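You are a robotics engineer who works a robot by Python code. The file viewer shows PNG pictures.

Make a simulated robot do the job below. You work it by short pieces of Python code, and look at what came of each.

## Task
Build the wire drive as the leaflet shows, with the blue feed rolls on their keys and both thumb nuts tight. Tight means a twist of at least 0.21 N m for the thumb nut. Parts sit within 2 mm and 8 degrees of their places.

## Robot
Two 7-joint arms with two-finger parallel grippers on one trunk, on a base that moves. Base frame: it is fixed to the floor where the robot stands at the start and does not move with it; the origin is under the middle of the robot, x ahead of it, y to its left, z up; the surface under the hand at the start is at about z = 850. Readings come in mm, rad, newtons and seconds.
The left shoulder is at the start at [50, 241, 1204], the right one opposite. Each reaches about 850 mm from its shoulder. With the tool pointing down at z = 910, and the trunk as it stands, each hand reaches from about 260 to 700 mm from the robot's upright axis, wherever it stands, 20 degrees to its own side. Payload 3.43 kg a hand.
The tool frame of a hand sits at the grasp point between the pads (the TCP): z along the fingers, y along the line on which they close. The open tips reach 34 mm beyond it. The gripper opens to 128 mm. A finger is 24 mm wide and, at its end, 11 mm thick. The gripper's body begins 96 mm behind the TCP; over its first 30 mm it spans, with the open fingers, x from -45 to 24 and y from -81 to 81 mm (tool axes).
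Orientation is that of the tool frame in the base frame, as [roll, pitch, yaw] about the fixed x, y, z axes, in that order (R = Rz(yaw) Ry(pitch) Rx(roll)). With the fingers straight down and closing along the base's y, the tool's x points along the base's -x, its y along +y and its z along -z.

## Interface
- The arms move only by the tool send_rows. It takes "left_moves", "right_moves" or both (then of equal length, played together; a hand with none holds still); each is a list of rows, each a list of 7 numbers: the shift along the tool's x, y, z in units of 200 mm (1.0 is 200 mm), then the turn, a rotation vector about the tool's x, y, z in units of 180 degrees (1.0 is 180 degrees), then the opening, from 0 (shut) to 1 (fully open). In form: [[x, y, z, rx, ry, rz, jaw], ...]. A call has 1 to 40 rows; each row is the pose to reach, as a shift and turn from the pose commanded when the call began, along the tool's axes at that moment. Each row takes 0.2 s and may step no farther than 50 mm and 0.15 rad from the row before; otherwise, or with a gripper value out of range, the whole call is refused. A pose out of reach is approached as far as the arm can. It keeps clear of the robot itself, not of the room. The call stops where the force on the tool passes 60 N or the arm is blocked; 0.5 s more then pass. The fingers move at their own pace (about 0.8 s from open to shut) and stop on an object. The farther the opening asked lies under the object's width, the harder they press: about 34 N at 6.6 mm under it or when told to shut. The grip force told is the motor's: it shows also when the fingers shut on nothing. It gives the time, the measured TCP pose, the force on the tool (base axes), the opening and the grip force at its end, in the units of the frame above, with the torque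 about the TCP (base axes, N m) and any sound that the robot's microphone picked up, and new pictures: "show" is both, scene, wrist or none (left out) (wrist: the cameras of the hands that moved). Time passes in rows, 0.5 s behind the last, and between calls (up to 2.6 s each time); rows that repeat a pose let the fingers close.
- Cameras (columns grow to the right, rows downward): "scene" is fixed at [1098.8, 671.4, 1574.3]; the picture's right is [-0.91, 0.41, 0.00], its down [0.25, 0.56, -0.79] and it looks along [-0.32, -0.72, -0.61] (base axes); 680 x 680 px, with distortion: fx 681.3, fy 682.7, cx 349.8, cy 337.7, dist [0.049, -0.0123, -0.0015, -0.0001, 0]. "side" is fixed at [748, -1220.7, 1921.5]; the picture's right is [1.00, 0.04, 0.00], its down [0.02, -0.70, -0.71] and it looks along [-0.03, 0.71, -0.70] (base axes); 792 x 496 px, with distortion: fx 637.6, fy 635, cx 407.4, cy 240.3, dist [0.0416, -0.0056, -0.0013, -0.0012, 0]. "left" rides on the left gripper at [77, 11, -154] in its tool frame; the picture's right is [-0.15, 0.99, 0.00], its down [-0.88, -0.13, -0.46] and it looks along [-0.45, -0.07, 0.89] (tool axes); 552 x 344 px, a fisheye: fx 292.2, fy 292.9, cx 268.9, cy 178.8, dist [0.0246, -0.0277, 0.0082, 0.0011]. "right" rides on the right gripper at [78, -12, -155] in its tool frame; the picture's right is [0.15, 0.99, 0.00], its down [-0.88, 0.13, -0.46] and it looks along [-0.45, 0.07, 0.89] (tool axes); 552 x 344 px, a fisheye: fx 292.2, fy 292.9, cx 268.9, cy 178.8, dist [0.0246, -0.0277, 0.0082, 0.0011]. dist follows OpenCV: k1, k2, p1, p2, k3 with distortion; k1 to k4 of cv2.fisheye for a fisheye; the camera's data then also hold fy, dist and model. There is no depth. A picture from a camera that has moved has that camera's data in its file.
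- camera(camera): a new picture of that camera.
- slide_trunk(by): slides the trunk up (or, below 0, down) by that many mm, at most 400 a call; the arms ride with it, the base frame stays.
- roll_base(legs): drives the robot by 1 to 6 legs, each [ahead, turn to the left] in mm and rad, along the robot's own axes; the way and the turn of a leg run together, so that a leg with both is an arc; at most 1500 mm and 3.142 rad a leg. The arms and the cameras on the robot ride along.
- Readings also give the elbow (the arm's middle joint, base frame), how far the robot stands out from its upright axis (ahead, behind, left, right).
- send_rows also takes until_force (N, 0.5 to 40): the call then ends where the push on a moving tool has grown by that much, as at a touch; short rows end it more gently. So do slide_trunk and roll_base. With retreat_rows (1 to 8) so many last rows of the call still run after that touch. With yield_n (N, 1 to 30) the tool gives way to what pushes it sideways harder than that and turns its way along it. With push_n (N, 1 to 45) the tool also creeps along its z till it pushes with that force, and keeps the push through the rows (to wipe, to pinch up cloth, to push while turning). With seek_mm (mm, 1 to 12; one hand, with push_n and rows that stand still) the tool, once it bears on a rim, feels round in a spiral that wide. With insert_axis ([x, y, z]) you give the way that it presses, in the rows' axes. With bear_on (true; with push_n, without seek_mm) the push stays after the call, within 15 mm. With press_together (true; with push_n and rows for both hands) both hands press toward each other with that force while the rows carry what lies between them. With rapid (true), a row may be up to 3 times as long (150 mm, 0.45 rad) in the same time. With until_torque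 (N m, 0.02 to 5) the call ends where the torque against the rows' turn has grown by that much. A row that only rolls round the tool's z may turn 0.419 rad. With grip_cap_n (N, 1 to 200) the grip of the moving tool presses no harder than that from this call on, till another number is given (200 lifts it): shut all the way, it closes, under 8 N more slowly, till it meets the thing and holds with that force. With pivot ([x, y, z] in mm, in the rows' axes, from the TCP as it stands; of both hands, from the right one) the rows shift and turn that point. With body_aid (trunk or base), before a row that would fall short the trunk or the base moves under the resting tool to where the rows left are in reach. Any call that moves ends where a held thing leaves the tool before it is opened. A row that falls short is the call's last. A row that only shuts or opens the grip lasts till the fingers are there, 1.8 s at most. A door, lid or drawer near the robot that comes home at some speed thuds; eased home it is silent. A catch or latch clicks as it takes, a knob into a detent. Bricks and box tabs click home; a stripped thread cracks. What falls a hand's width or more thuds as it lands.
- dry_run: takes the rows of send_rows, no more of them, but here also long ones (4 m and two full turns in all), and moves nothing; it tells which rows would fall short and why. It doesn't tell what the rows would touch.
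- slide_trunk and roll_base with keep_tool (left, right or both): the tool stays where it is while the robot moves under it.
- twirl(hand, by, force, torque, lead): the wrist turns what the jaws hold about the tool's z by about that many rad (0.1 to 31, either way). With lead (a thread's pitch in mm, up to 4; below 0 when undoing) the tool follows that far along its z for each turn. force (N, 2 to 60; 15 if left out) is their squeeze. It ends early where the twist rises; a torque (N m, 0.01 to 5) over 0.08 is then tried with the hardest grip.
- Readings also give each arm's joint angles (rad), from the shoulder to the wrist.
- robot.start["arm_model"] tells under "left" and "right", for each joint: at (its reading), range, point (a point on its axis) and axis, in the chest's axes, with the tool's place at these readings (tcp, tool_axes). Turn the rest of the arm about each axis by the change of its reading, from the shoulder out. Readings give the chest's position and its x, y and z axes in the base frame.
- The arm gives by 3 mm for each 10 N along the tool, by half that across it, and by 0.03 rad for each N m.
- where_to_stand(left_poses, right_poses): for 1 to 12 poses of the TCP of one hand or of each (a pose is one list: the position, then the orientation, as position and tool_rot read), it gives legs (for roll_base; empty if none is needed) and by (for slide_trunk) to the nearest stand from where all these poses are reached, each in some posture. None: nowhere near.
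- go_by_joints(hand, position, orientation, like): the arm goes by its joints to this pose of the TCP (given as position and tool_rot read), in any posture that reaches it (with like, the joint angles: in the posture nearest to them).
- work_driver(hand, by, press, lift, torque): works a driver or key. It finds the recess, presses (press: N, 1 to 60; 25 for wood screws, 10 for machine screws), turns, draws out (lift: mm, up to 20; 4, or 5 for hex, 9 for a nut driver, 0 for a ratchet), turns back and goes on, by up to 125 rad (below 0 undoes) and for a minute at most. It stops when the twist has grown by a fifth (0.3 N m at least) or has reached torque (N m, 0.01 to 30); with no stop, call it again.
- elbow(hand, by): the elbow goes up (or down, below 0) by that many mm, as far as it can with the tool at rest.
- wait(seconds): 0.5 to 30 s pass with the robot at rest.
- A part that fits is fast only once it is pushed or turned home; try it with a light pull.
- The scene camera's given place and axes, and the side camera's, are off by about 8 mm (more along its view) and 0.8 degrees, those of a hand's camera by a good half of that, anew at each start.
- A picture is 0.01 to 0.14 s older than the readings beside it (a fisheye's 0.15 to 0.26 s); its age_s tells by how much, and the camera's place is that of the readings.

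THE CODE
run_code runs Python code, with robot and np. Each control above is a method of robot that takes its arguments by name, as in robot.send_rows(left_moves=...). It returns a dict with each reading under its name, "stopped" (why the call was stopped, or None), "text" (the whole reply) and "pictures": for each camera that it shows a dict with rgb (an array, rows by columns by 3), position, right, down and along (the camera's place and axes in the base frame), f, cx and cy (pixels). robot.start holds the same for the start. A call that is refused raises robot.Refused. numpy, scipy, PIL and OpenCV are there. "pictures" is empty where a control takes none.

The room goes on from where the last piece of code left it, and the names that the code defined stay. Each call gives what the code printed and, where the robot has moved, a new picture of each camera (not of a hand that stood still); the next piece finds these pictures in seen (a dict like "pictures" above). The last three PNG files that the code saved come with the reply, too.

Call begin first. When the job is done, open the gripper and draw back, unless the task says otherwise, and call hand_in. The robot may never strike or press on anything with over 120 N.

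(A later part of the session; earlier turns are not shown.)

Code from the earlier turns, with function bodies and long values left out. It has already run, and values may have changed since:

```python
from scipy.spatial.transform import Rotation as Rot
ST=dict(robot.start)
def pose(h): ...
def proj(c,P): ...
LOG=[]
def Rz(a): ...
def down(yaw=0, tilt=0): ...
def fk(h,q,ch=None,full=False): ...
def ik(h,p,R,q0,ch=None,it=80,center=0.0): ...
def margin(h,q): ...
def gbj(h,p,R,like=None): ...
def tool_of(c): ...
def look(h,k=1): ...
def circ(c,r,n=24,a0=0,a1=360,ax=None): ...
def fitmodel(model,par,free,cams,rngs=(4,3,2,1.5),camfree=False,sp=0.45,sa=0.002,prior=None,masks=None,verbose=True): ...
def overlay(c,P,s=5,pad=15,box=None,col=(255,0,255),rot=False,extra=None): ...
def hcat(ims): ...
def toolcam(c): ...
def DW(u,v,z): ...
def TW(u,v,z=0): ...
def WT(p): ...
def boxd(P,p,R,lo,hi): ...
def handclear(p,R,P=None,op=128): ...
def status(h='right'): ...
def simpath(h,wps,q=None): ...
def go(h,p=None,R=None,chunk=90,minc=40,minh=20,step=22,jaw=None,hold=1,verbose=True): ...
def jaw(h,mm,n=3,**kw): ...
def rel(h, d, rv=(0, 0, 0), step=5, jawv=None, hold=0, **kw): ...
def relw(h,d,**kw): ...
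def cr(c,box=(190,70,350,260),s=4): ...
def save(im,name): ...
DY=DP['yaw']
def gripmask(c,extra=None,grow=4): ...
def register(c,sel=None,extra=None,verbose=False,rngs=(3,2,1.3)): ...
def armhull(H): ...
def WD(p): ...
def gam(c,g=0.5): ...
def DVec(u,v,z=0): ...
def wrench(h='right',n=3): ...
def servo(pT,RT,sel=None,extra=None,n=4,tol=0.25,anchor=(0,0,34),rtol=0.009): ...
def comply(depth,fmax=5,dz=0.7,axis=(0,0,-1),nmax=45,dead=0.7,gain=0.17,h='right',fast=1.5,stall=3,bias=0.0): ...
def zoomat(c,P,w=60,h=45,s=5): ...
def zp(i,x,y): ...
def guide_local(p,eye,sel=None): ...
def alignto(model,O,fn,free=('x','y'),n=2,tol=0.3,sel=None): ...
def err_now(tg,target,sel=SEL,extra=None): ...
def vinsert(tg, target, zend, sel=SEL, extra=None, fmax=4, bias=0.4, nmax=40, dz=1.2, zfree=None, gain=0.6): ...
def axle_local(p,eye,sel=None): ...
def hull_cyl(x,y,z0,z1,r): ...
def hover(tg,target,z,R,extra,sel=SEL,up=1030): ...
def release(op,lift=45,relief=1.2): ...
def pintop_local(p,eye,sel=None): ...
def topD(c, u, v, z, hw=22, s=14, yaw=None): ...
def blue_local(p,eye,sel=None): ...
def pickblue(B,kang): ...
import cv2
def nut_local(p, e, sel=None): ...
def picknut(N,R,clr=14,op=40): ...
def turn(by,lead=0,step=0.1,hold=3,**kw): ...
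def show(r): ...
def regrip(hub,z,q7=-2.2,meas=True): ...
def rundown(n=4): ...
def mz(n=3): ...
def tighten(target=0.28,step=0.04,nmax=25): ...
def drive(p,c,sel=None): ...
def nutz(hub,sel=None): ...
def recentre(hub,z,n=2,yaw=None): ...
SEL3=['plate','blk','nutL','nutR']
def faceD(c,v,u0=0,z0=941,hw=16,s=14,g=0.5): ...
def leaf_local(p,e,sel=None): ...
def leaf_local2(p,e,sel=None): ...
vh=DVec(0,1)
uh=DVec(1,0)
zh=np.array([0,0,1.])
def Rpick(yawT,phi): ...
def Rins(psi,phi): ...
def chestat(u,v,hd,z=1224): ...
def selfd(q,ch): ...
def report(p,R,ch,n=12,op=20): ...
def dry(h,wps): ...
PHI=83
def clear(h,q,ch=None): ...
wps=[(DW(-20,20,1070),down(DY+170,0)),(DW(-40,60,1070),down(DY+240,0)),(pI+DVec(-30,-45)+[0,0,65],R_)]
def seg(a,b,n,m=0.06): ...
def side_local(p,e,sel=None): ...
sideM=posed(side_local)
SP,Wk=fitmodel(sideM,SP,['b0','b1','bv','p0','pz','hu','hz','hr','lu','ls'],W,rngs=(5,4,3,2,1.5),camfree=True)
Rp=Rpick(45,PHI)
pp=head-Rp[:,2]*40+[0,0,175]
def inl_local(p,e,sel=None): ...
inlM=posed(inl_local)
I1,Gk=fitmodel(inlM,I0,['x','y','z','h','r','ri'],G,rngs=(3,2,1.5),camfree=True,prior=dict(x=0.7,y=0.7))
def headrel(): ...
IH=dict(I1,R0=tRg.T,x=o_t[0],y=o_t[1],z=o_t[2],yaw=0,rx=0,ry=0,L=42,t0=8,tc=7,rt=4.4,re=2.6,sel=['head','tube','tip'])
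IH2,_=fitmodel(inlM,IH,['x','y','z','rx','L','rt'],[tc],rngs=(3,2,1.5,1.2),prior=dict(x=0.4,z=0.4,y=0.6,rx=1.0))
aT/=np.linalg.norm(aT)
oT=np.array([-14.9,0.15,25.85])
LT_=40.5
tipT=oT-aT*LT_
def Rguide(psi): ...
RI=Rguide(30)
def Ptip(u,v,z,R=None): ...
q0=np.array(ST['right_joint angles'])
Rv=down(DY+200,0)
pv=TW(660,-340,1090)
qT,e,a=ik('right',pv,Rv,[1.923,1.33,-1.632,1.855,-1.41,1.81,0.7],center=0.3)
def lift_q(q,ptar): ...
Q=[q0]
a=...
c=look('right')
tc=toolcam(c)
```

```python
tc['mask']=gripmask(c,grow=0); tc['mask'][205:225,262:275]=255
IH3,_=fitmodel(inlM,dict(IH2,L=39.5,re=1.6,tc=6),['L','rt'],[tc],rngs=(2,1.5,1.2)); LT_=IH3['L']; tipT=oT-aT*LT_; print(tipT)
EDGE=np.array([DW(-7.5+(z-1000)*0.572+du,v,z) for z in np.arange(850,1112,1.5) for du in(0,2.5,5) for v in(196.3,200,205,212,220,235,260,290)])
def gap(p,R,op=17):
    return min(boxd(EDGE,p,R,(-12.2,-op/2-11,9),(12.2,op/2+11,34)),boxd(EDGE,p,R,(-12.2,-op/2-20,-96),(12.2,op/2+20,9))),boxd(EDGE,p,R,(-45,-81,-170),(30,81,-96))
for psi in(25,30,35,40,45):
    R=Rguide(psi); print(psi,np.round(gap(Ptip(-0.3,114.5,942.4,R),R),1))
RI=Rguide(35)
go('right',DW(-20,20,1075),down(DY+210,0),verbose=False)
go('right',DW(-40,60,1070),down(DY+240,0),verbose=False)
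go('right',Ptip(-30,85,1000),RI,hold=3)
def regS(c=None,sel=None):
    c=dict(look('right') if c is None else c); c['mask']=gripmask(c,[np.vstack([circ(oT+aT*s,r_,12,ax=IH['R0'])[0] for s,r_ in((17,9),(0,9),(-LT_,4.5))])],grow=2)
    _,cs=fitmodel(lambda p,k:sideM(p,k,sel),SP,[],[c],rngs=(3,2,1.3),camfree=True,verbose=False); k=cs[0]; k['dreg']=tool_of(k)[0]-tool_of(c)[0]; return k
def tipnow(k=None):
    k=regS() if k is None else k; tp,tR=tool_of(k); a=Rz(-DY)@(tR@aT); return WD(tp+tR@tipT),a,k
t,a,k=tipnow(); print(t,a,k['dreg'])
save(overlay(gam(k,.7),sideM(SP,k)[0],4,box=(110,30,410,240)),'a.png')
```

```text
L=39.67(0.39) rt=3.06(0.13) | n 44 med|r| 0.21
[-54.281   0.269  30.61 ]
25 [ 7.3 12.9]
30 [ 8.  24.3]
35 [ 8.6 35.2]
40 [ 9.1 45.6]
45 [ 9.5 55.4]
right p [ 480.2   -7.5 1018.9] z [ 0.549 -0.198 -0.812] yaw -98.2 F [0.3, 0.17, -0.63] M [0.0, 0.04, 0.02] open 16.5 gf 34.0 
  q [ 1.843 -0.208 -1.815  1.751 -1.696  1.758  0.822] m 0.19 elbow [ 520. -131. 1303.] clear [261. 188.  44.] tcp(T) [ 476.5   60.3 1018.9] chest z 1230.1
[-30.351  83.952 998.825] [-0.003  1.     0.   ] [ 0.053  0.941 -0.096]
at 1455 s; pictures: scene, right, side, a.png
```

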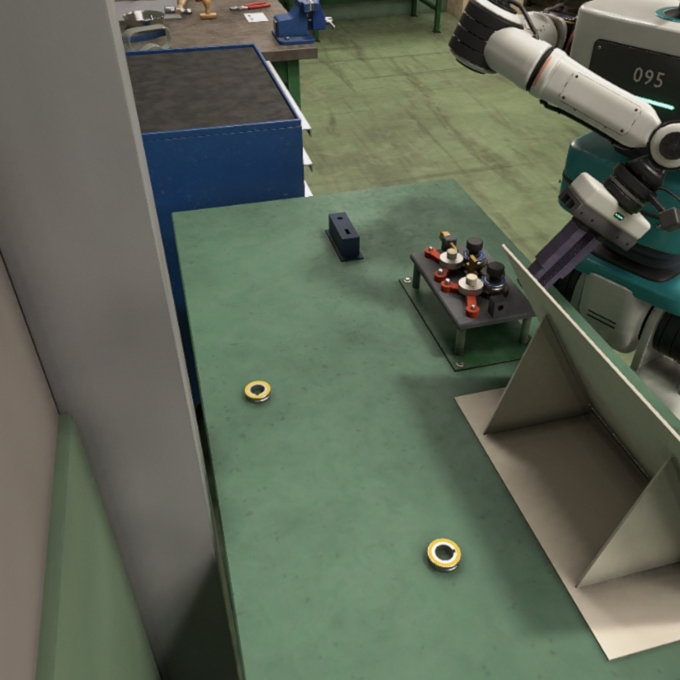

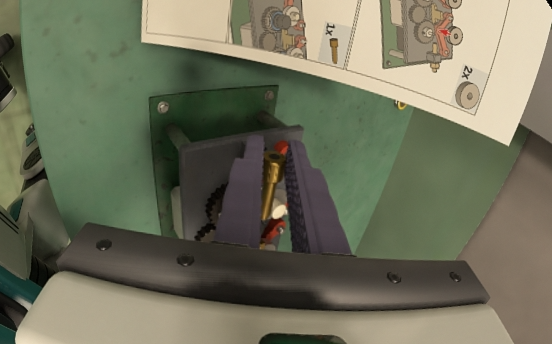

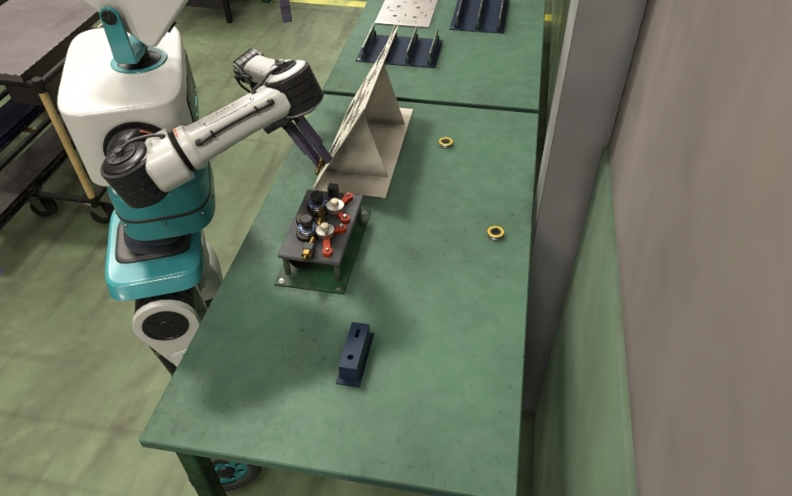

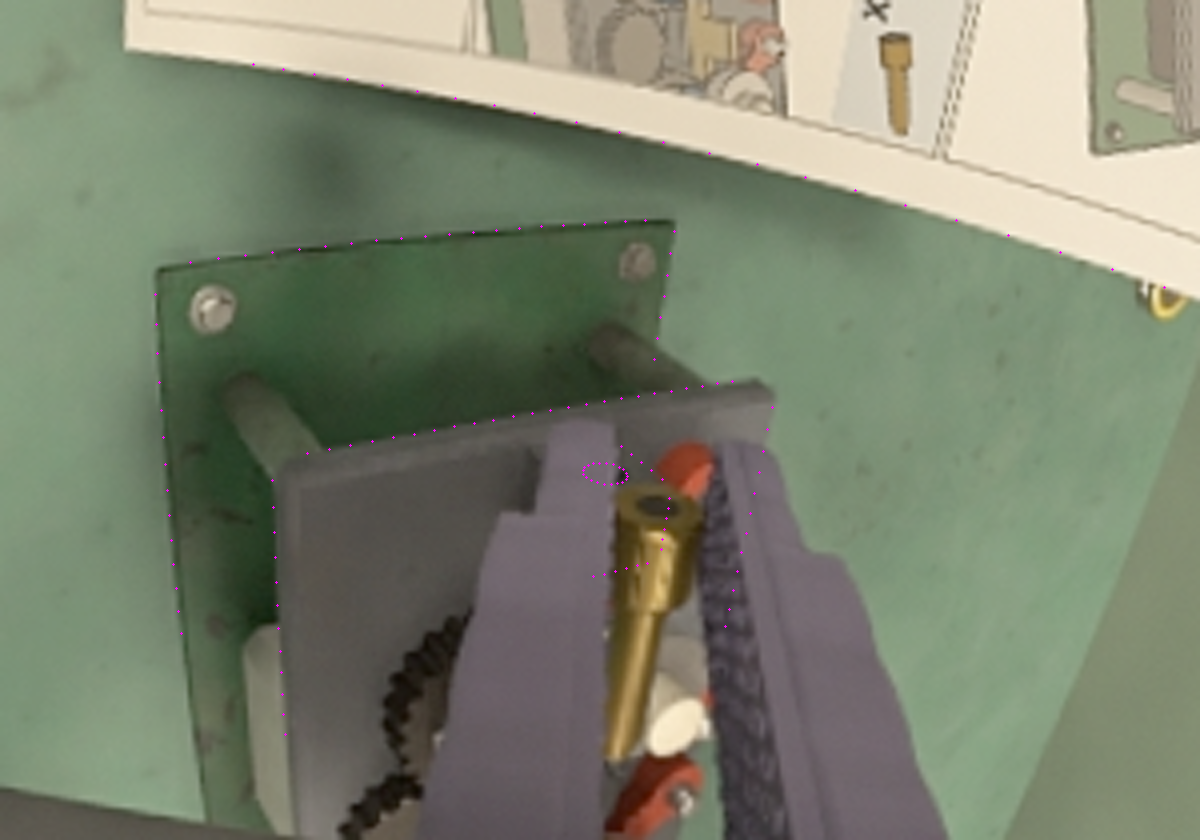

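```python
HU,HZ=-0.3,942.4
def steer(target,step=3,rot=True,f=3):
    t,a,k=tipnow(); tp,tR=tool_of(k); d=DW(*target)-DW(*t)
    w=np.cross(tR@aT,vh); rv=tR.T@w if (rot and np.linalg.norm(w)>0.006) else np.zeros(3)
    g=gap(tp+d,tR); assert min(g)>4,g
    r=rel('right',tR.T@d-np.cross(rv,tipT),rv,step=step,hold=3,until_force=f,quiet=True); assert not r['stopped']
    t,a,k=tipnow(); print('tip',t,'axis',a,'gap',np.round(gap(*tool_of(k)),1),'F',r.get('right_mean force'),'dreg',k['dreg']); return t,k
for tgt in[(-24,115,976),(-12,115,959),(-4,115,948),(HU,115,HZ),(HU,114.5,HZ)]:
    t,k=steer(tgt)
status()
save(hcat([overlay(gam(k,.7),sideM(SP,k)[0],3,box=(110,60,410,260)),overlay(gam(k,.6),sideM(SP,k,['hole'])[0],12,box=(240,175,300,240))]),'a.png')
```

```text
tip [-24.183 115.038 975.96 ] axis [-0.003  1.     0.001] gap [13.1 73.3] F [-0.5, 0.03, -0.44] dreg [-0.252 -0.527 -0.275]
tip [-12.045 114.089 957.218] axis [-0.     1.    -0.001] gap [11.3 53.2] F [-0.07, 0.2, -1.01] dreg [-0.267 -0.538  0.519]
tip [ -3.429 115.422 949.065] axis [-0.001  1.     0.001] gap [ 8.5 41.7] F [-0.05, -0.03, -0.54] dreg [-0.49  -0.397 -0.102]
tip [ -0.712 114.777 942.446] axis [-0.001  1.     0.001] gap [ 8.4 36.1] F [-0.18, -0.28, -0.58] dreg [-0.876 -0.846  0.305]
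tip [ -0.777 114.744 942.496] axis [-0.  1.  0.] gap [ 8.4 36.1] F [0.16, 0.14, -0.59] dreg [-0.923 -0.863  0.272]
  q [ 1.735 -0.267 -1.944  1.557 -1.798  1.644  0.735] m 0.13 elbow [ 518. -117. 1270.] clear [230. 139.   6.] tcp(T) [505.8  92.7 962. ] chest z 1230.1
at 1465 s; pictures: scene, right, side, a.png
```

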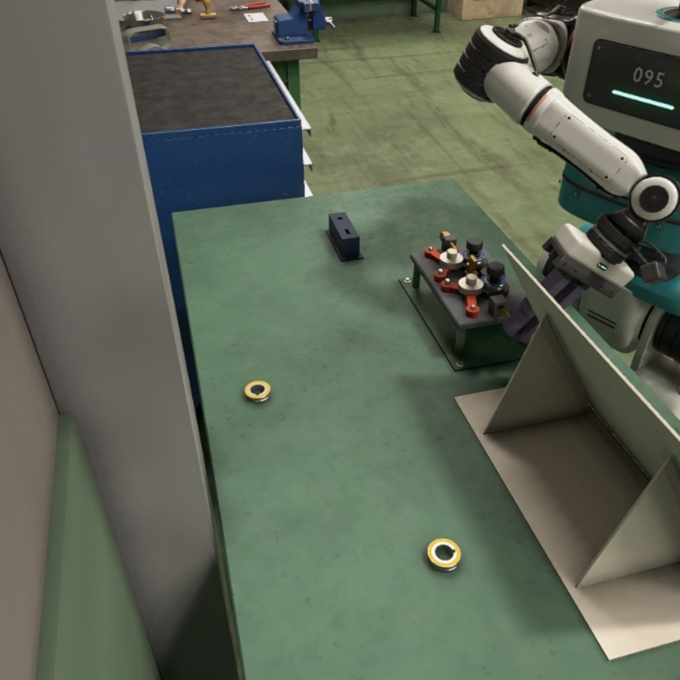

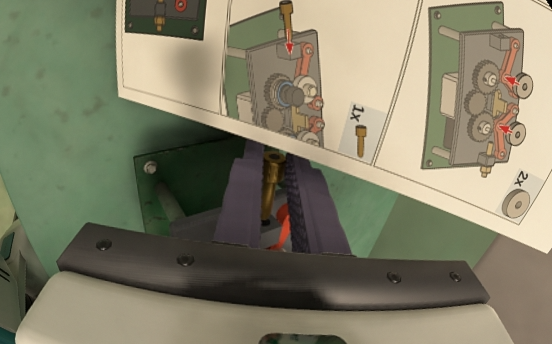

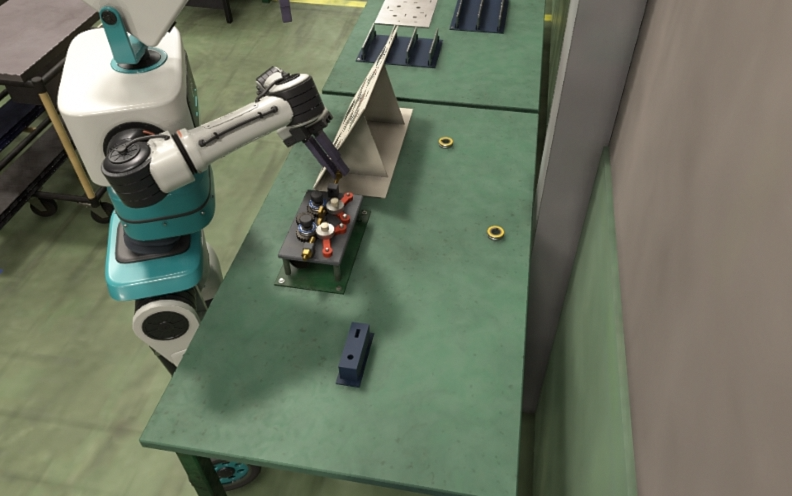

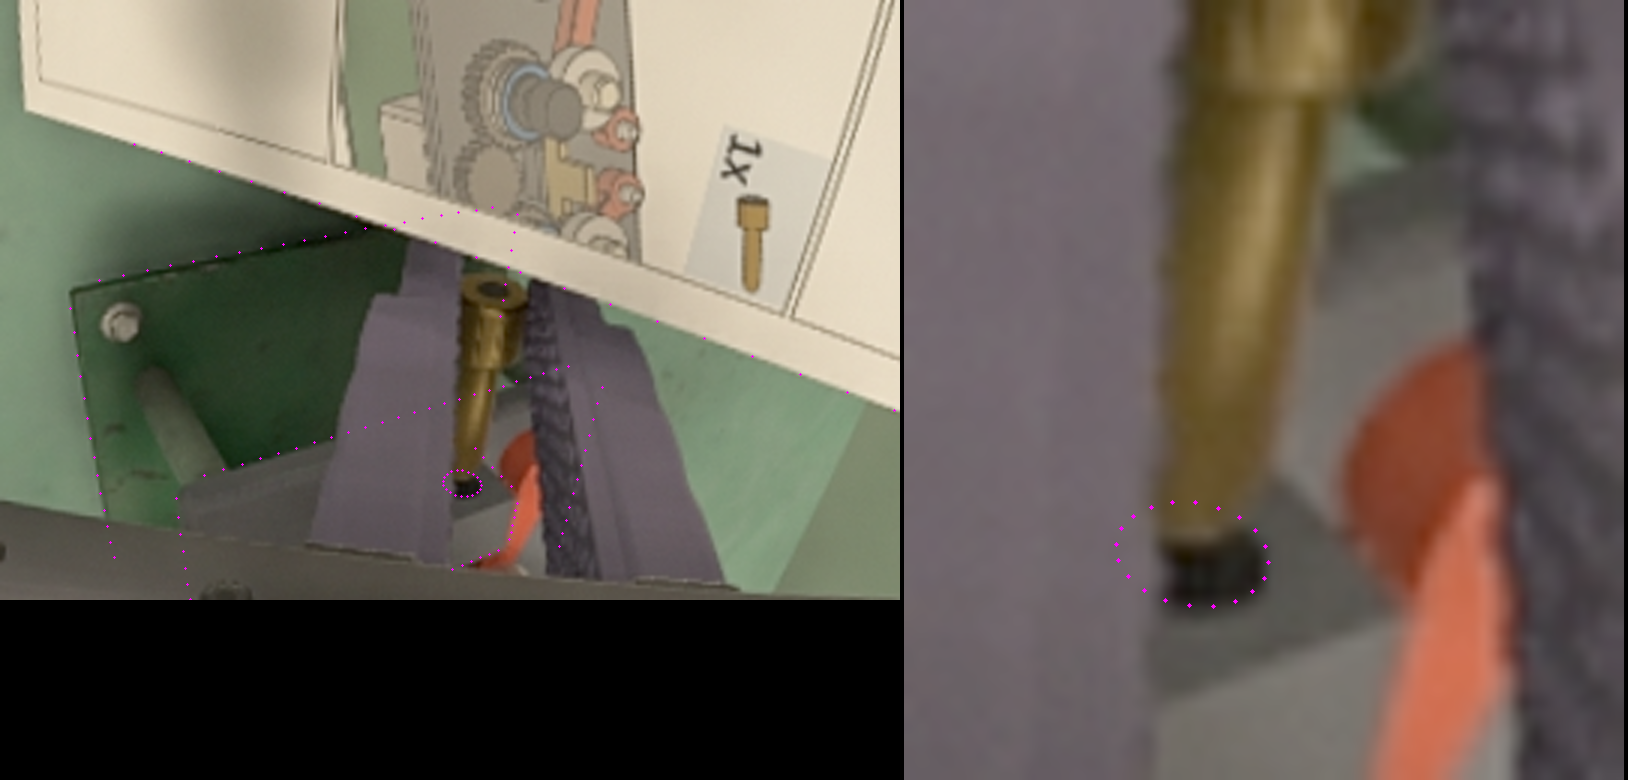

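```python
FB=np.array([0,0,-0.55])
def hinsert(vend,fmax=6,nmax=45,fast=1.5):
    F,M=wrench(); hi=0
    for i in range(nmax):
        t,a,k=tipnow(); f=Rz(-DY)@(F-FB); fa=f[1]; fl=f*[1,0,1]; vhead=t[1]+LT_
        print('  %2d head v %.1f off %5.2f %5.2f push %.1f side %.1f %.1f M %s'%(i,vhead,t[0]-HU,t[2]-HZ,fa,f[0],f[2],np.round(Rz(-DY)@M,2)))
        if vhead<=vend: return 'depth'
        d=np.zeros(3)
        if np.linalg.norm(fl)>0.8: d=fl*0.17
        elif t[1]>108: d=-0.5*np.array([t[0]-HU,0,t[2]-HZ])
        if np.linalg.norm(d)>0.5: d*=0.5/np.linalg.norm(d)
        hi=hi+1 if fa>fmax*0.8 else 0
        if hi>=4: return 'force'
        if fa<fmax: d[1]=-(fast if (fa<1 and np.linalg.norm(fl)<1.2) else min(0.7,(fmax+1-fa)*0.17))
        r=relw('right',Rz(DY)@d,step=2,hold=4,quiet=True); F=np.array(r['right_mean force']); M=np.array(r['right_moment'])
    return 'n'
print(hinsert(111.0))
k=regS(); save(hcat([overlay(gam(k,.7),sideM(SP,k)[0],3,box=(110,40,410,240)),cr(gam(k,.6),(240,135,310,230),9)]),'a.png')
```

```text
0 head v 154.4 off -0.49  0.15 push 0.5 side 0.2 0.0 M [ 0.02  0.   -0.02]
   1 head v 153.4 off  0.14  0.16 push -0.3 side -0.1 0.5 M [0.01 0.03 0.02]
   2 head v 151.9 off -0.50 -0.04 push 0.2 side -0.2 -0.1 M [-0.    0.02  0.03]
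   3 head v 150.5 off  0.64 -0.76 push 0.3 side 0.0 0.0 M [-0.02  0.04 -0.01]
   4 head v 148.9 off -0.24  0.38 push -0.2 side 0.1 0.0 M [-0.02  0.03  0.01]
   5 head v 146.9 off  0.36 -0.28 push -0.1 side -0.5 0.1 M [-0.03  0.04  0.  ]
   6 head v 146.0 off  0.09 -0.31 push 0.5 side -0.1 0.2 M [0.04 0.02 0.  ]
   7 head v 144.6 off -0.03  0.29 push 0.9 side -1.0 1.4 M [0.03 0.01 0.02]
   8 head v 143.7 off -0.06 -0.06 push -0.3 side -0.3 0.3 M [-0.02  0.01  0.  ]
   9 head v 141.9 off -0.02 -0.06 push -0.0 side -0.2 0.8 M [-0.01  0.03 -0.06]
  10 head v 140.9 off -0.16 -0.02 push -0.2 side 0.1 0.1 M [-0.02  0.03  0.04]
  11 head v 138.6 off -0.10 -0.19 push -0.2 side -0.6 0.3 M [-0.01  0.01 -0.05]
  12 head v 137.8 off -0.19 -0.07 push 0.1 side -0.2 0.2 M [-0.    0.01  0.02]
  13 head v 136.4 off  0.15 -0.10 push 0.3 side -1.7 0.4 M [-0.02 -0.   -0.06]
  14 head v 135.6 off -0.10 -0.05 push -0.2 side 0.0 -0.1 M [ 0.04 -0.02 -0.02]
  15 head v 134.4 off -0.21 -0.25 push 0.2 side 0.1 0.4 M [ 0.03  0.02 -0.04]
  16 head v 132.3 off -0.07 -0.27 push -0.1 side -0.5 0.2 M [0.02 0.01 0.03]
  17 head v 130.9 off -0.47 -0.40 push 0.5 side 0.3 0.2 M [-0.02  0.01  0.04]
  18 head v 130.0 off -0.53 -0.03 push 0.4 side 0.6 0.7 M [ 0.01 -0.03 -0.01]
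  19 head v 127.6 off -0.06  0.34 push -0.5 side -0.3 -0.0 M [0.05 0.02 0.  ]
  20 head v 126.8 off -0.27  0.51 push 0.0 side 0.1 -0.1 M [0.01 0.01 0.  ]
  21 head v 126.0 off -0.40  0.65 push 0.0 side -0.0 0.2 M [0.02 0.03 0.01]
  22 head v 123.7 off  0.09  0.26 push -0.1 side 0.1 -0.1 M [-0.04  0.    0.01]
  23 head v 122.8 off -0.08 -0.05 push -0.1 side 0.2 -0.1 M [ 0.03  0.01 -0.01]
  24 head v 120.8 off -0.48 -0.01 push 0.4 side 0.2 0.5 M [ 0.   -0.01  0.  ]
  25 head v 119.0 off -0.50  0.19 push 0.1 side 0.2 -0.2 M [0.01 0.02 0.  ]
  26 head v 117.9 off -0.02  0.05 push 0.2 side -0.4 0.3 M [-0.    0.01 -0.02]
  27 head v 115.9 off -0.26 -0.33 push 0.1 side -0.2 -0.0 M [ 0.   -0.02  0.01]
  28 head v 114.8 off -0.05 -0.34 push 0.1 side -0.8 0.4 M [ 0.02  0.   -0.03]
  29 head v 113.5 off -0.56 -0.00 push 0.2 side 0.3 0.6 M [-0.05 -0.01  0.02]
  30 head v 112.1 off -0.62 -0.19 push 0.0 side 0.7 0.3 M [-0.02 -0.    0.02]
  31 head v 111.8 off -0.45 -0.29 push 4.1 side -0.8 0.2 M [ 0.08 -0.02  0.02]
  32 head v 111.8 off -0.45 -0.32 push 4.0 side -0.6 0.2 M [ 0.1  -0.02  0.  ]
  33 head v 111.8 off -0.46 -0.29 push 4.3 side -0.2 -2.1 M [0.18 0.01 0.02]
  34 head v 111.7 off -0.32 -0.45 push 6.0 side -0.1 -0.1 M [ 0.21 -0.01  0.05]
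  35 head v 111.7 off -0.34 -0.41 push 6.0 side 0.2 -0.3 M [ 0.2  -0.01  0.03]
  36 head v 111.7 off -0.33 -0.42 push 6.0 side 0.1 -0.4 M [ 0.2  -0.03 -0.01]
  37 head v 111.7 off -0.31 -0.43 push 6.1 side 0.2 -0.1 M [ 0.15 -0.03  0.01]
force
at 1507 s; pictures: scene, right, side, a.png
```

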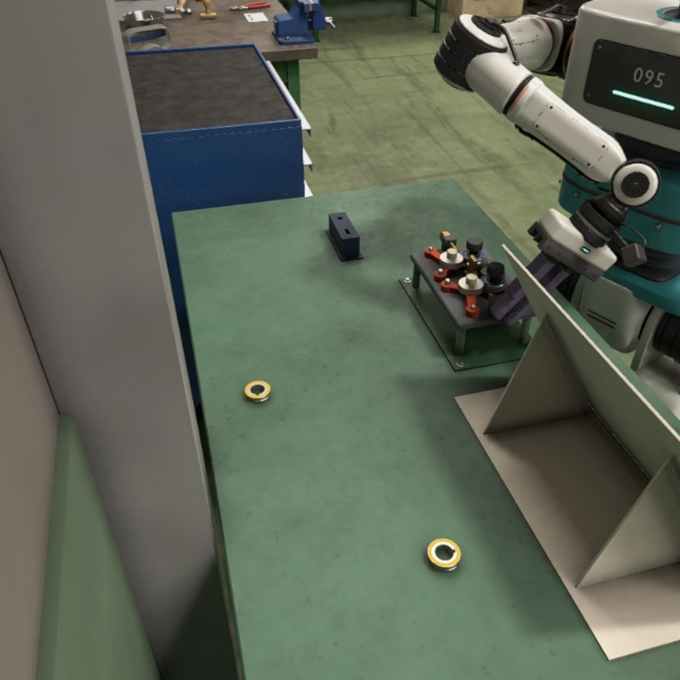

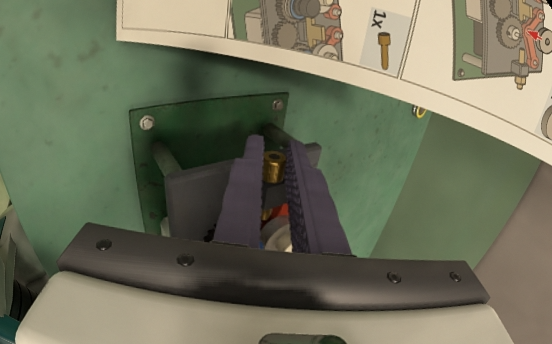

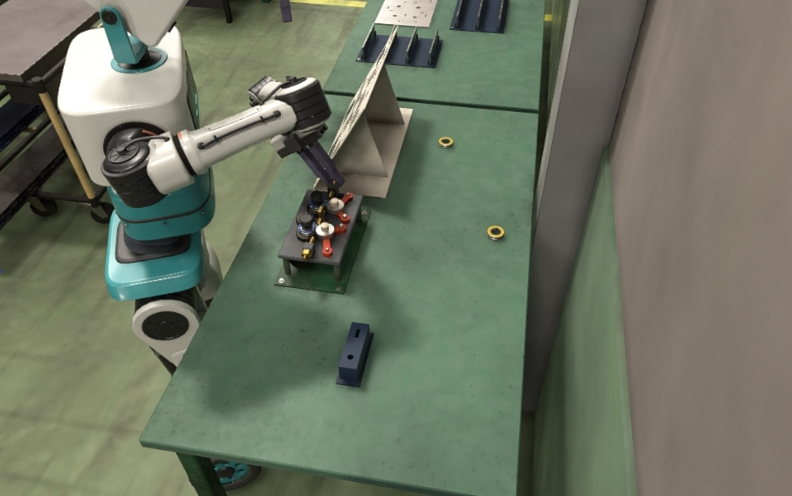

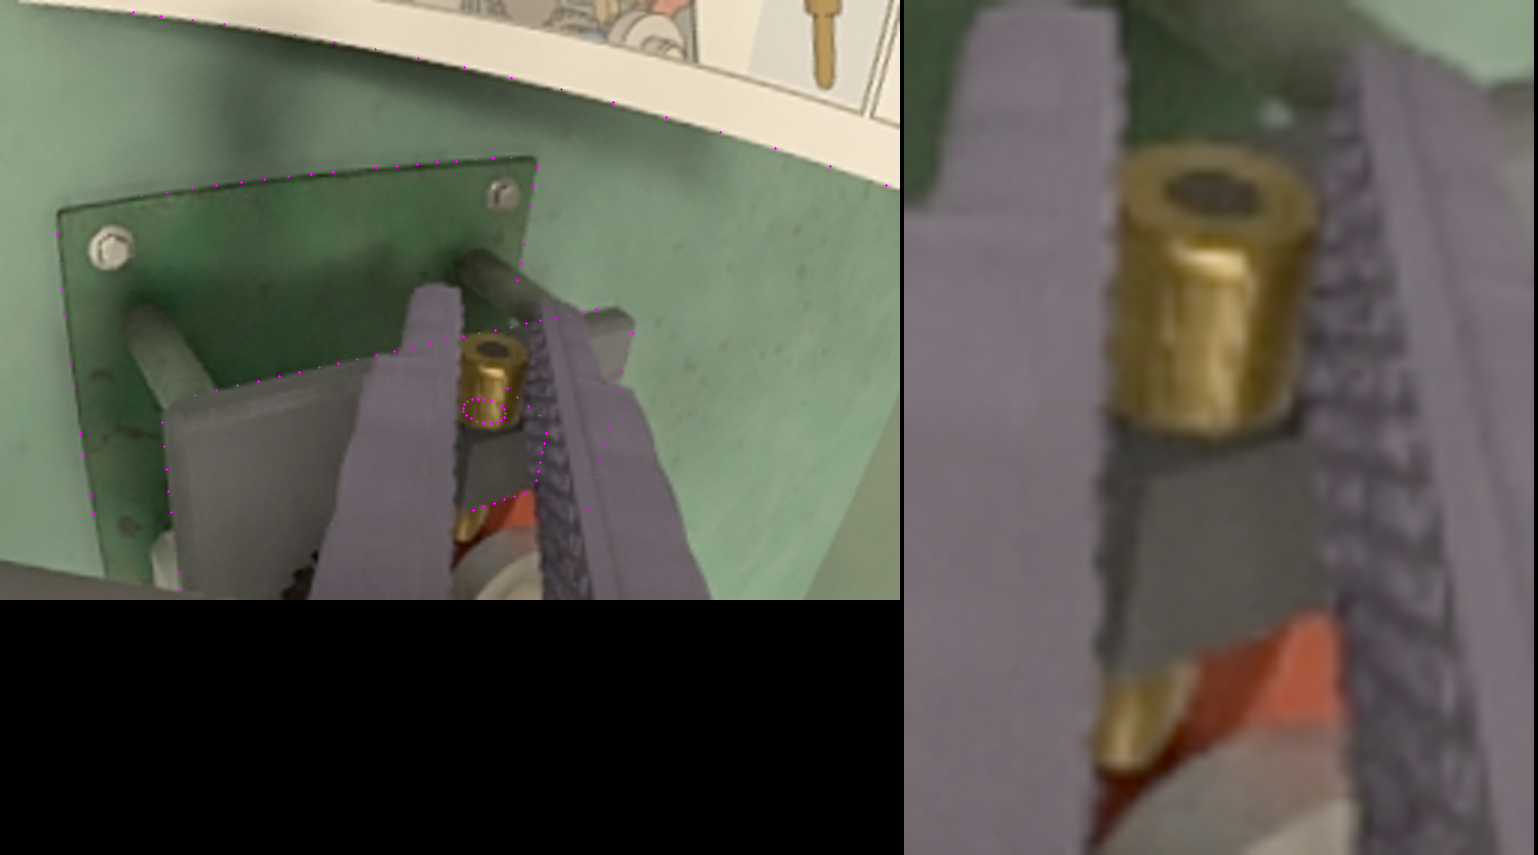

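```python
def axstep(dv):
    r=relw('right',vh*dv,step=1,hold=4,quiet=True); f=Rz(-DY)@(np.array(r['right_mean force'])-FB); t,a,k=tipnow()
    print('dv %.1f head v %.2f off %.2f %.2f F'%(dv,t[1]+LT_,t[0]-HU,t[2]-HZ),f.round(1),'M',np.round(Rz(-DY)@r['right_moment'],2)); return f,t[1]+LT_
tot=0
for i in range(4):
    f,vv=axstep(-0.5); tot+=0.5
    if f[1]>12: break
for i in range(10):
    f,vv=axstep(0.6)
    if f[1]<-2.5 or vv>113.0: break
```

```text
dv -0.5 head v 111.78 off -0.39 -0.07 F [ 0.7  8.  -0.5] M [ 0.25 -0.05  0.07]
dv -0.5 head v 111.78 off -0.36 -0.07 F [ 0.5  7.8 -0.2] M [ 0.25 -0.07  0.04]
dv -0.5 head v 111.75 off -0.38 -0.11 F [ 1.3  9.7 -0.7] M [ 0.31 -0.05  0.09]
dv -0.5 head v 111.74 off -0.37 -0.17 F [-0.2  9.7 -1.4] M [ 0.3  -0.04  0.05]
dv 0.6 head v 111.75 off -0.36 -0.10 F [-0.2  9.7 -1.3] M [ 0.33 -0.05  0.03]
dv 0.6 head v 111.68 off -0.22 -0.31 F [ 0.5  8.  -0.8] M [ 0.32 -0.06  0.03]
dv 0.6 head v 111.69 off -0.24 -0.26 F [ 0.7  7.8 -1. ] M [0.29 0.01 0.01]
dv 0.6 head v 111.69 off -0.25 -0.25 F [ 0.7  7.9 -0.6] M [ 0.33 -0.01  0.04]
dv 0.6 head v 111.74 off -0.15 -0.25 F [ 0.4  6.1 -0.2] M [ 0.2  -0.01  0.05]
dv 0.6 head v 111.80 off -0.21 -0.24 F [-0.1  4.2 -0.4] M [ 0.2  -0.   -0.01]
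dv 0.6 head v 111.80 off -0.19 -0.23 F [-0.4  4.3 -0.2] M [0.15 0.03 0.02]
dv 0.6 head v 111.96 off -0.40 0.13 F [0.6 2.3 0. ] M [ 0.13 -0.01  0.01]
dv 0.6 head v 112.01 off -0.36 0.28 F [0.1 0.5 0.9] M [0.01 0.02 0.03]
dv 0.6 head v 112.01 off -0.37 0.27 F [0.1 0.4 0.2] M [ 0.   -0.01 -0.04]
at 1522 s; pictures: scene, side
```

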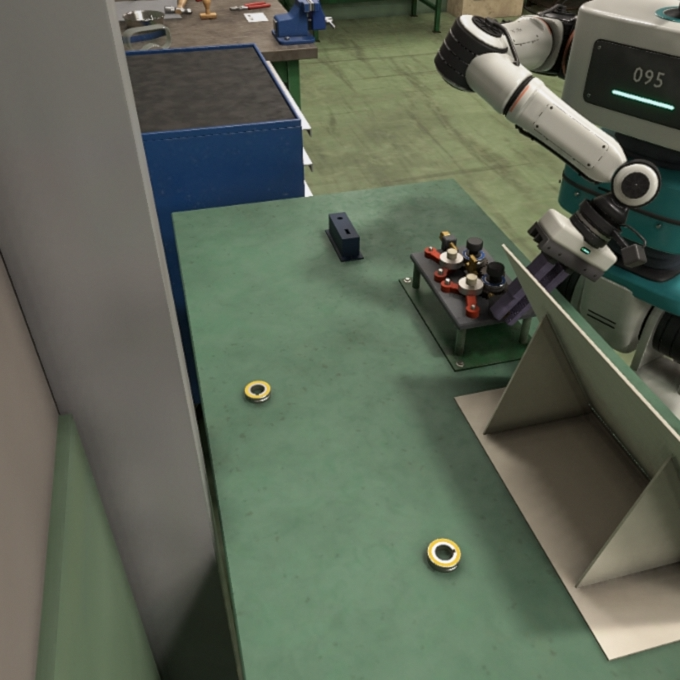

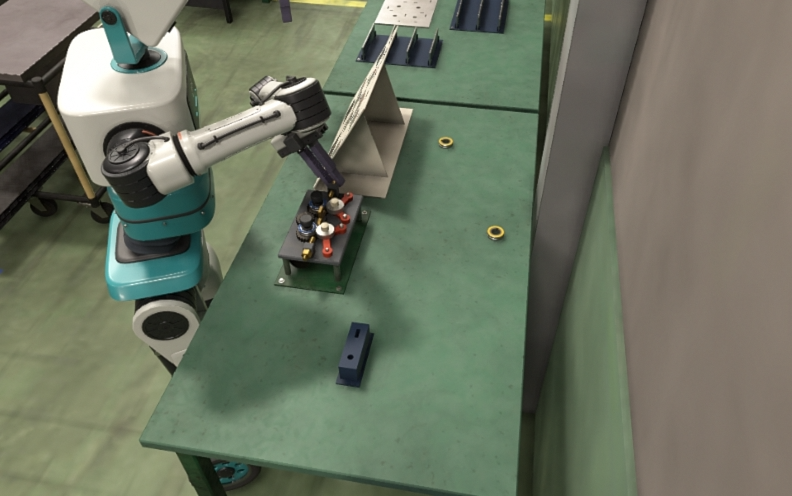

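```python
for i in range(4):
    f,vv=axstep(0.7)
    if f[1]<-2.5 or vv>113.0: break
print([l for t in LOG[-80:] for l in t.split('\n') if 'sound' in l or 'hear' in l or 'snap' in l or 'click' in l])
print(set(l for t in LOG for l in t.split('\n') if 'snap' in l or 'click' in l or 'thud' in l or 'crack' in l))
```

```text
dv 0.7 head v 113.03 off -0.50 0.09 F [0.6 0.1 0.5] M [0.01 0.   0.02]
[]
{'heard: snap'}
at 1523 s; pictures: scene, side
```

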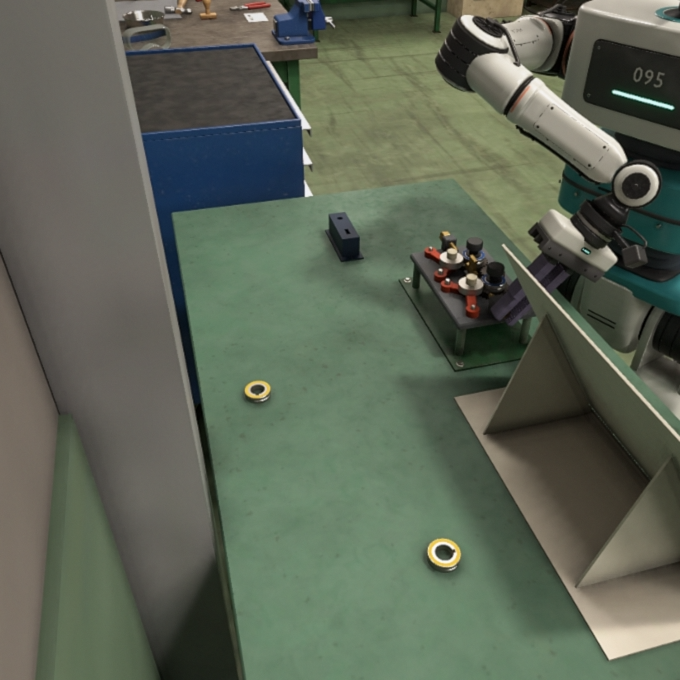

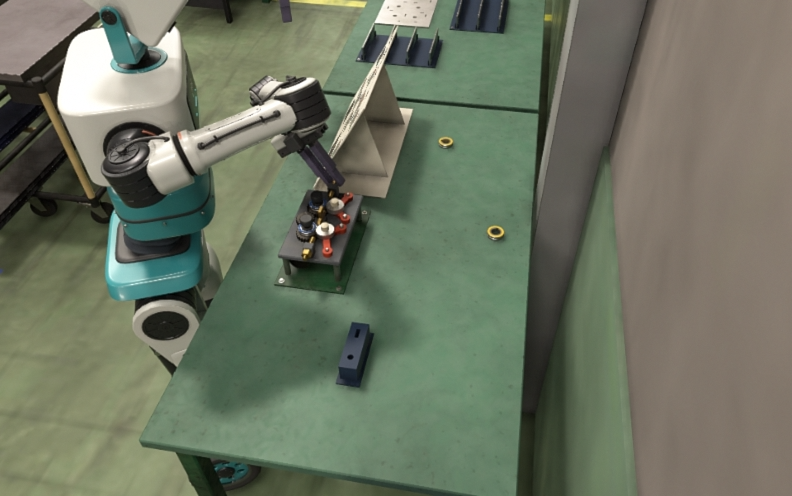

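```python
for i,t in enumerate(LOG):
    if 'heard: snap' in t:
        for j in range(i-4,i+3):
            L=dict(l.split(': ',1) for l in LOG[j].split('\n') if ': ' in l); print(j,L.get('right_position'),L.get('right_ft_force'),L.get('heard'))
        print()
```

```text
442 [529.0, -113.9, 989.7] [-0.7, 0.3, -0.6] None
443 [529.2, -114.6, 988.1] [-0.5, 0.1, -0.8] None
444 [528.7, -113.8, 986.7] [-0.3, 0.3, 0.6] None
445 [528.9, -113.5, 986.0] [0.9, -1.0, -1.1] None
446 [528.6, -113.7, 985.9] [-0.7, -0.7, 2.6] snap
447 [528.6, -113.7, 985.9] [0.4, -1.0, 4.9] None
448 [528.6, -113.7, 985.9] [-1.4, -0.5, 4.3] None

473 [516.3, -197.7, 990.0] [0.1, 0.1, -0.7] None
474 [517.4, -198.0, 988.4] [-0.2, -0.4, -0.3] None
475 [516.6, -199.7, 987.6] [-0.2, 0.3, 0.1] None
476 [517.5, -198.2, 986.8] [0.2, -0.3, 0.0] None
477 [517.5, -198.0, 986.9] [0.4, 0.9, 3.2] snap
478 [517.5, -197.9, 986.9] [-0.2, -0.5, 5.5] None
479 [517.5, -197.9, 986.9] [0.4, -0.8, 5.7] None
at 1523 s; pictures: none, as the robot has not moved
```

```python
for i in range(8):
    f,vv=axstep(-0.7)
    if f[1]>3.5: break
for i in range(4):
    if f[1]<2.8: break
    f,vv=axstep(0.5)
r=jaw('right',22.5,5); print(wrench())
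r=rel('right',(0.8,0,-22),step=2,until_force=3,hold=2,quiet=True); print(r['stopped']); assert not r['stopped']
print(gap(*pose('right'),op=23))
r=rel('right',(0,0,-25),step=4,until_force=3,hold=3,quiet=True); assert not r['stopped']
jaw('right',56,4,quiet=True)
c=look('right'); k=regS(c); print(gap(*pose('right'),op=56))
save(cr(gam(k,.7),(215,110,335,230),10),'a.png')
```

```text
dv -0.7 head v 112.05 off -0.40 -0.32 F [0.9 0.3 0.6] M [-0.    0.02  0.  ]
dv -0.7 head v 111.96 off -0.39 -0.36 F [0.7 0.3 0.7] M [-0.03 -0.03  0.02]
dv -0.7 head v 111.86 off -0.35 -0.29 F [1.2 2.2 0.6] M [ 0.05 -0.04  0.03]
dv -0.7 head v 111.85 off -0.34 -0.32 F [1.2 2.4 0.8] M [ 0.05 -0.01  0.01]
dv -0.7 head v 111.75 off -0.23 -0.61 F [0.3 4.7 0.5] M [0.12 0.01 0.08]
dv 0.5 head v 111.75 off -0.24 -0.59 F [0.1 5.  0.3] M [ 0.14 -0.03  0.06]
dv 0.5 head v 111.97 off -0.41 0.01 F [ 0.5  3.  -0. ] M [ 0.04 -0.02  0.06]
dv 0.5 head v 111.97 off -0.43 0.05 F [1.1 2.8 0.4] M [ 0.1  -0.05  0.08]
dv 0.5 head v 111.97 off -0.44 -0.11 F [0.5 0.7 0.5] M [ 0.04 -0.    0.03]
right p [507.4 -23.1 962.3] z [ 0.548 -0.195 -0.813] yaw -98.1 F [0.09, 0.35, 0.22] M [0.0, -0.02, 0.0] open 22.6 gf 0.0 
(array([ 0.25,  0.21, -0.03]), array([-0.01,  0.02,  0.02]))
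None
(np.float64(50.00257040113574), np.float64(58.80477787662871))
(np.float64(49.568001560920365), np.float64(80.97782507896277))
at 1542 s; pictures: scene, right, side, a.png
```

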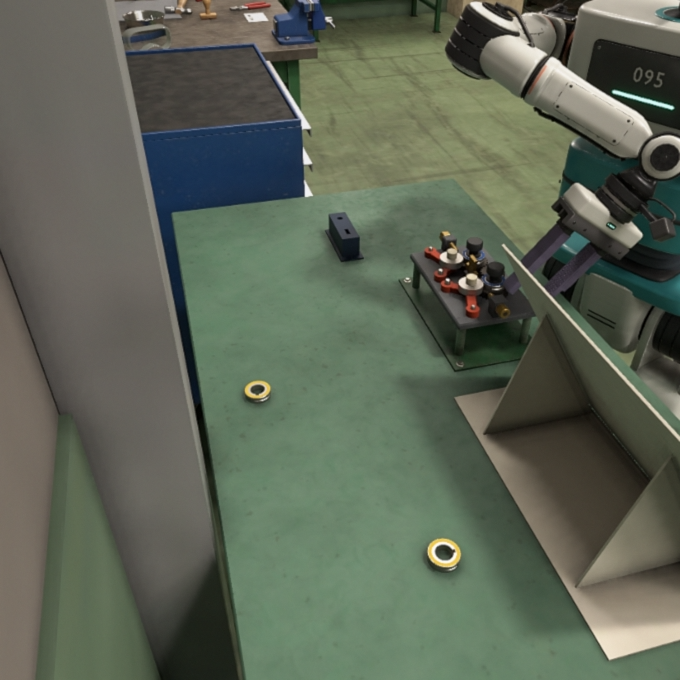

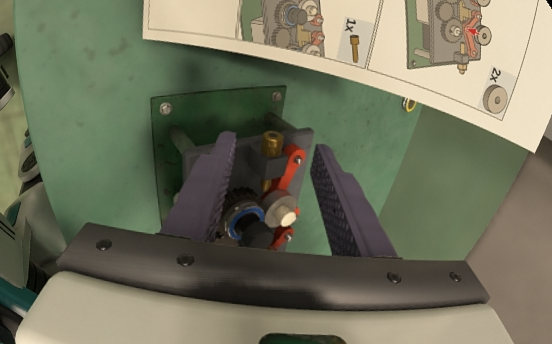

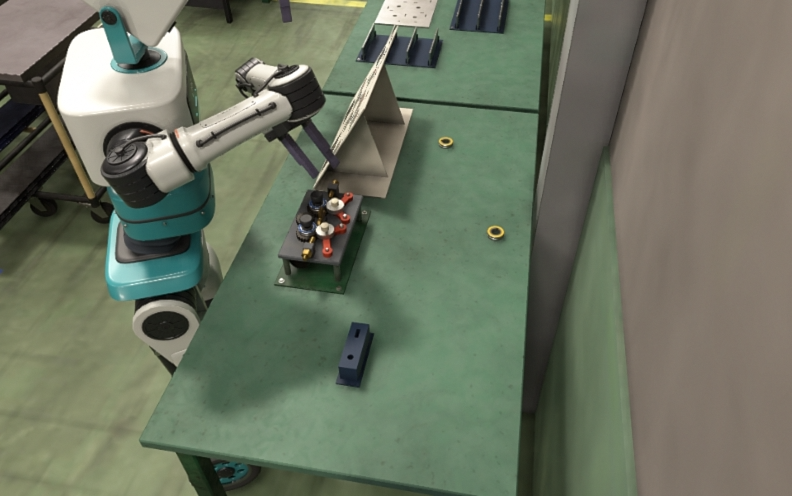

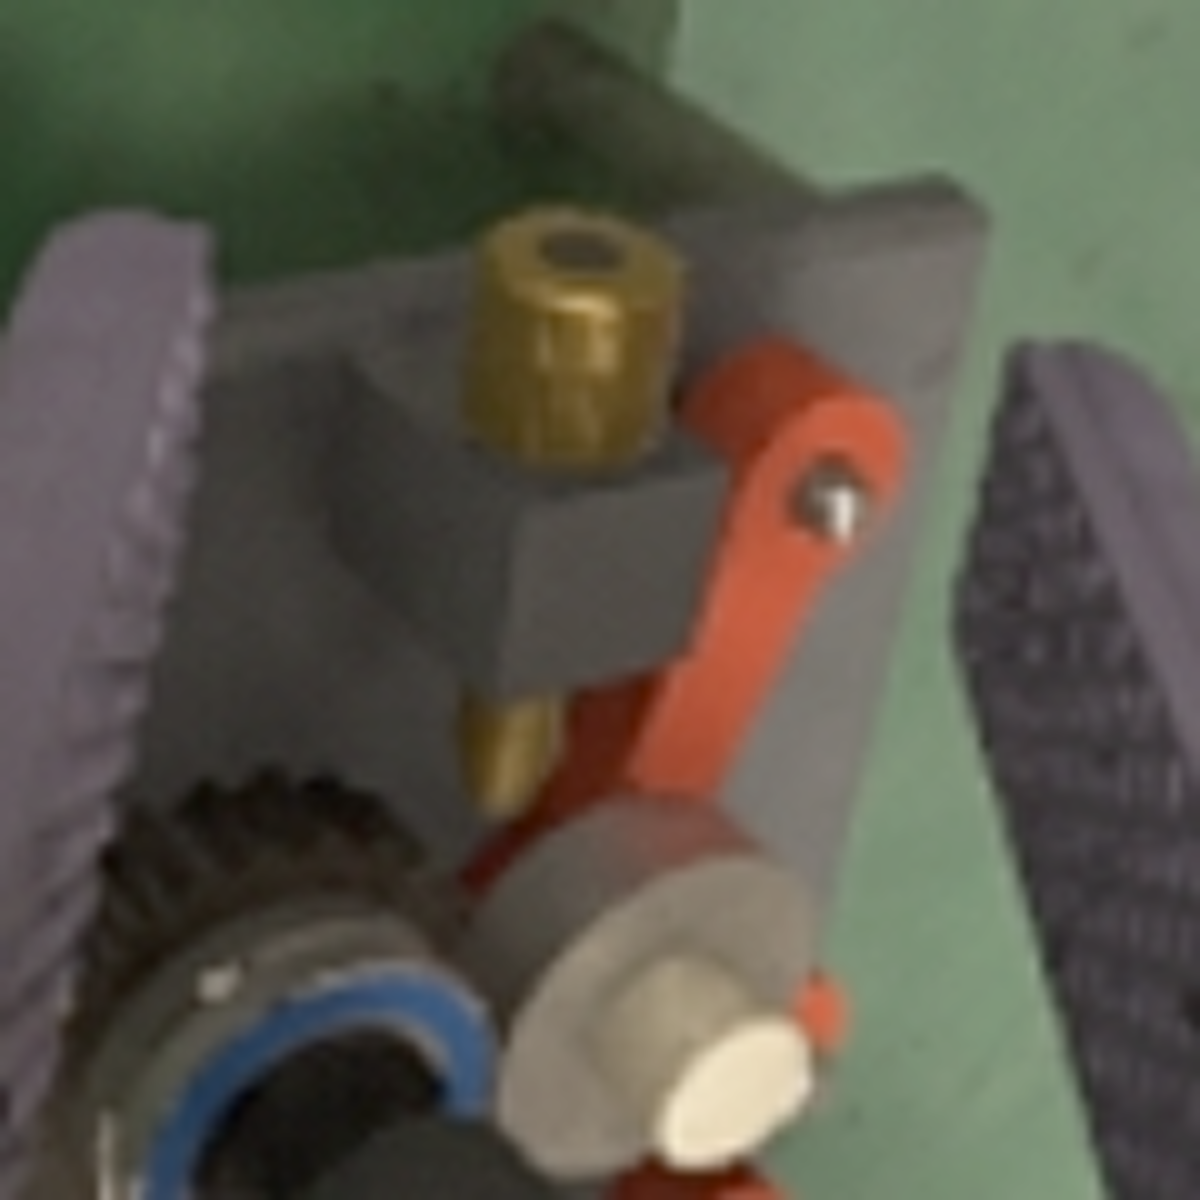

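```python
OPC=100
go('right',DW(-45,85,1060),RI,verbose=False,step=12)
go('right',DW(-40,50,1065),down(DY+255,0),hold=3,jaw=100/128,verbose=False); F1=register(look('right'),SEL3)
go('right',DW(-20,20,1060),down(DY+180,0),hold=3,verbose=False); F2=register(look('right'),SEL3)
go('right',DW(-50,-10,1060),down(DY+180,0),hold=3); F3=register(look('right'),SEL3)
AXG=np.c_[np.cross(zh,vh),zh,vh]; o=DW(HU,111.8,HZ)
IF=dict(I1,R0=AXG,x=o[0],y=o[1],z=o[2],yaw=0,rx=0,ry=0,L=LT_,t0=24,tc=7,rt=4.2,re=1.6,sel=['head','tube'])
for c in (F1,F2,F3): c['mask']=gripmask(c,grow=2)
save(hcat([overlay(c,inlM(IF,c)[0],8,pad=14) for c in (F1,F2,F3)]),'a.png')
def topW(c,z,s=6):
    U,Vv=np.meshgrid(np.arange(80,-80,-1/s),np.arange(150,-150,-1/s),indexing='ij'); P=DW(0,0,z)+U.ravel()[:,None]*uh+Vv.ravel()[:,None]*vh
    uv=proj(c,P).astype(np.float32).reshape(*U.shape,2); return cv2.remap(c['rgb'],uv[...,0],uv[...,1],cv2.INTER_CUBIC)
save(topW(F3,945),'b.png')
```

```text
right p [ 451.2 -156.8 1058.2] z [ 0.003  0.003 -1.   ] yaw 172.0 F [-0.53, 0.14, -0.08] M [-0.03, -0.02, 0.01] open 99.7 gf 0.1 
  q [ 1.983  0.59  -1.744  2.243 -1.265  1.41   2.035] m 0.27 elbow [ 587. -366. 1334.] clear [455. 243. 140.] tcp(T) [ 468.8  -91.6 1058.2] chest z 1231.7
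at 1550 s; pictures: scene, right, side, a.png, b.png
```

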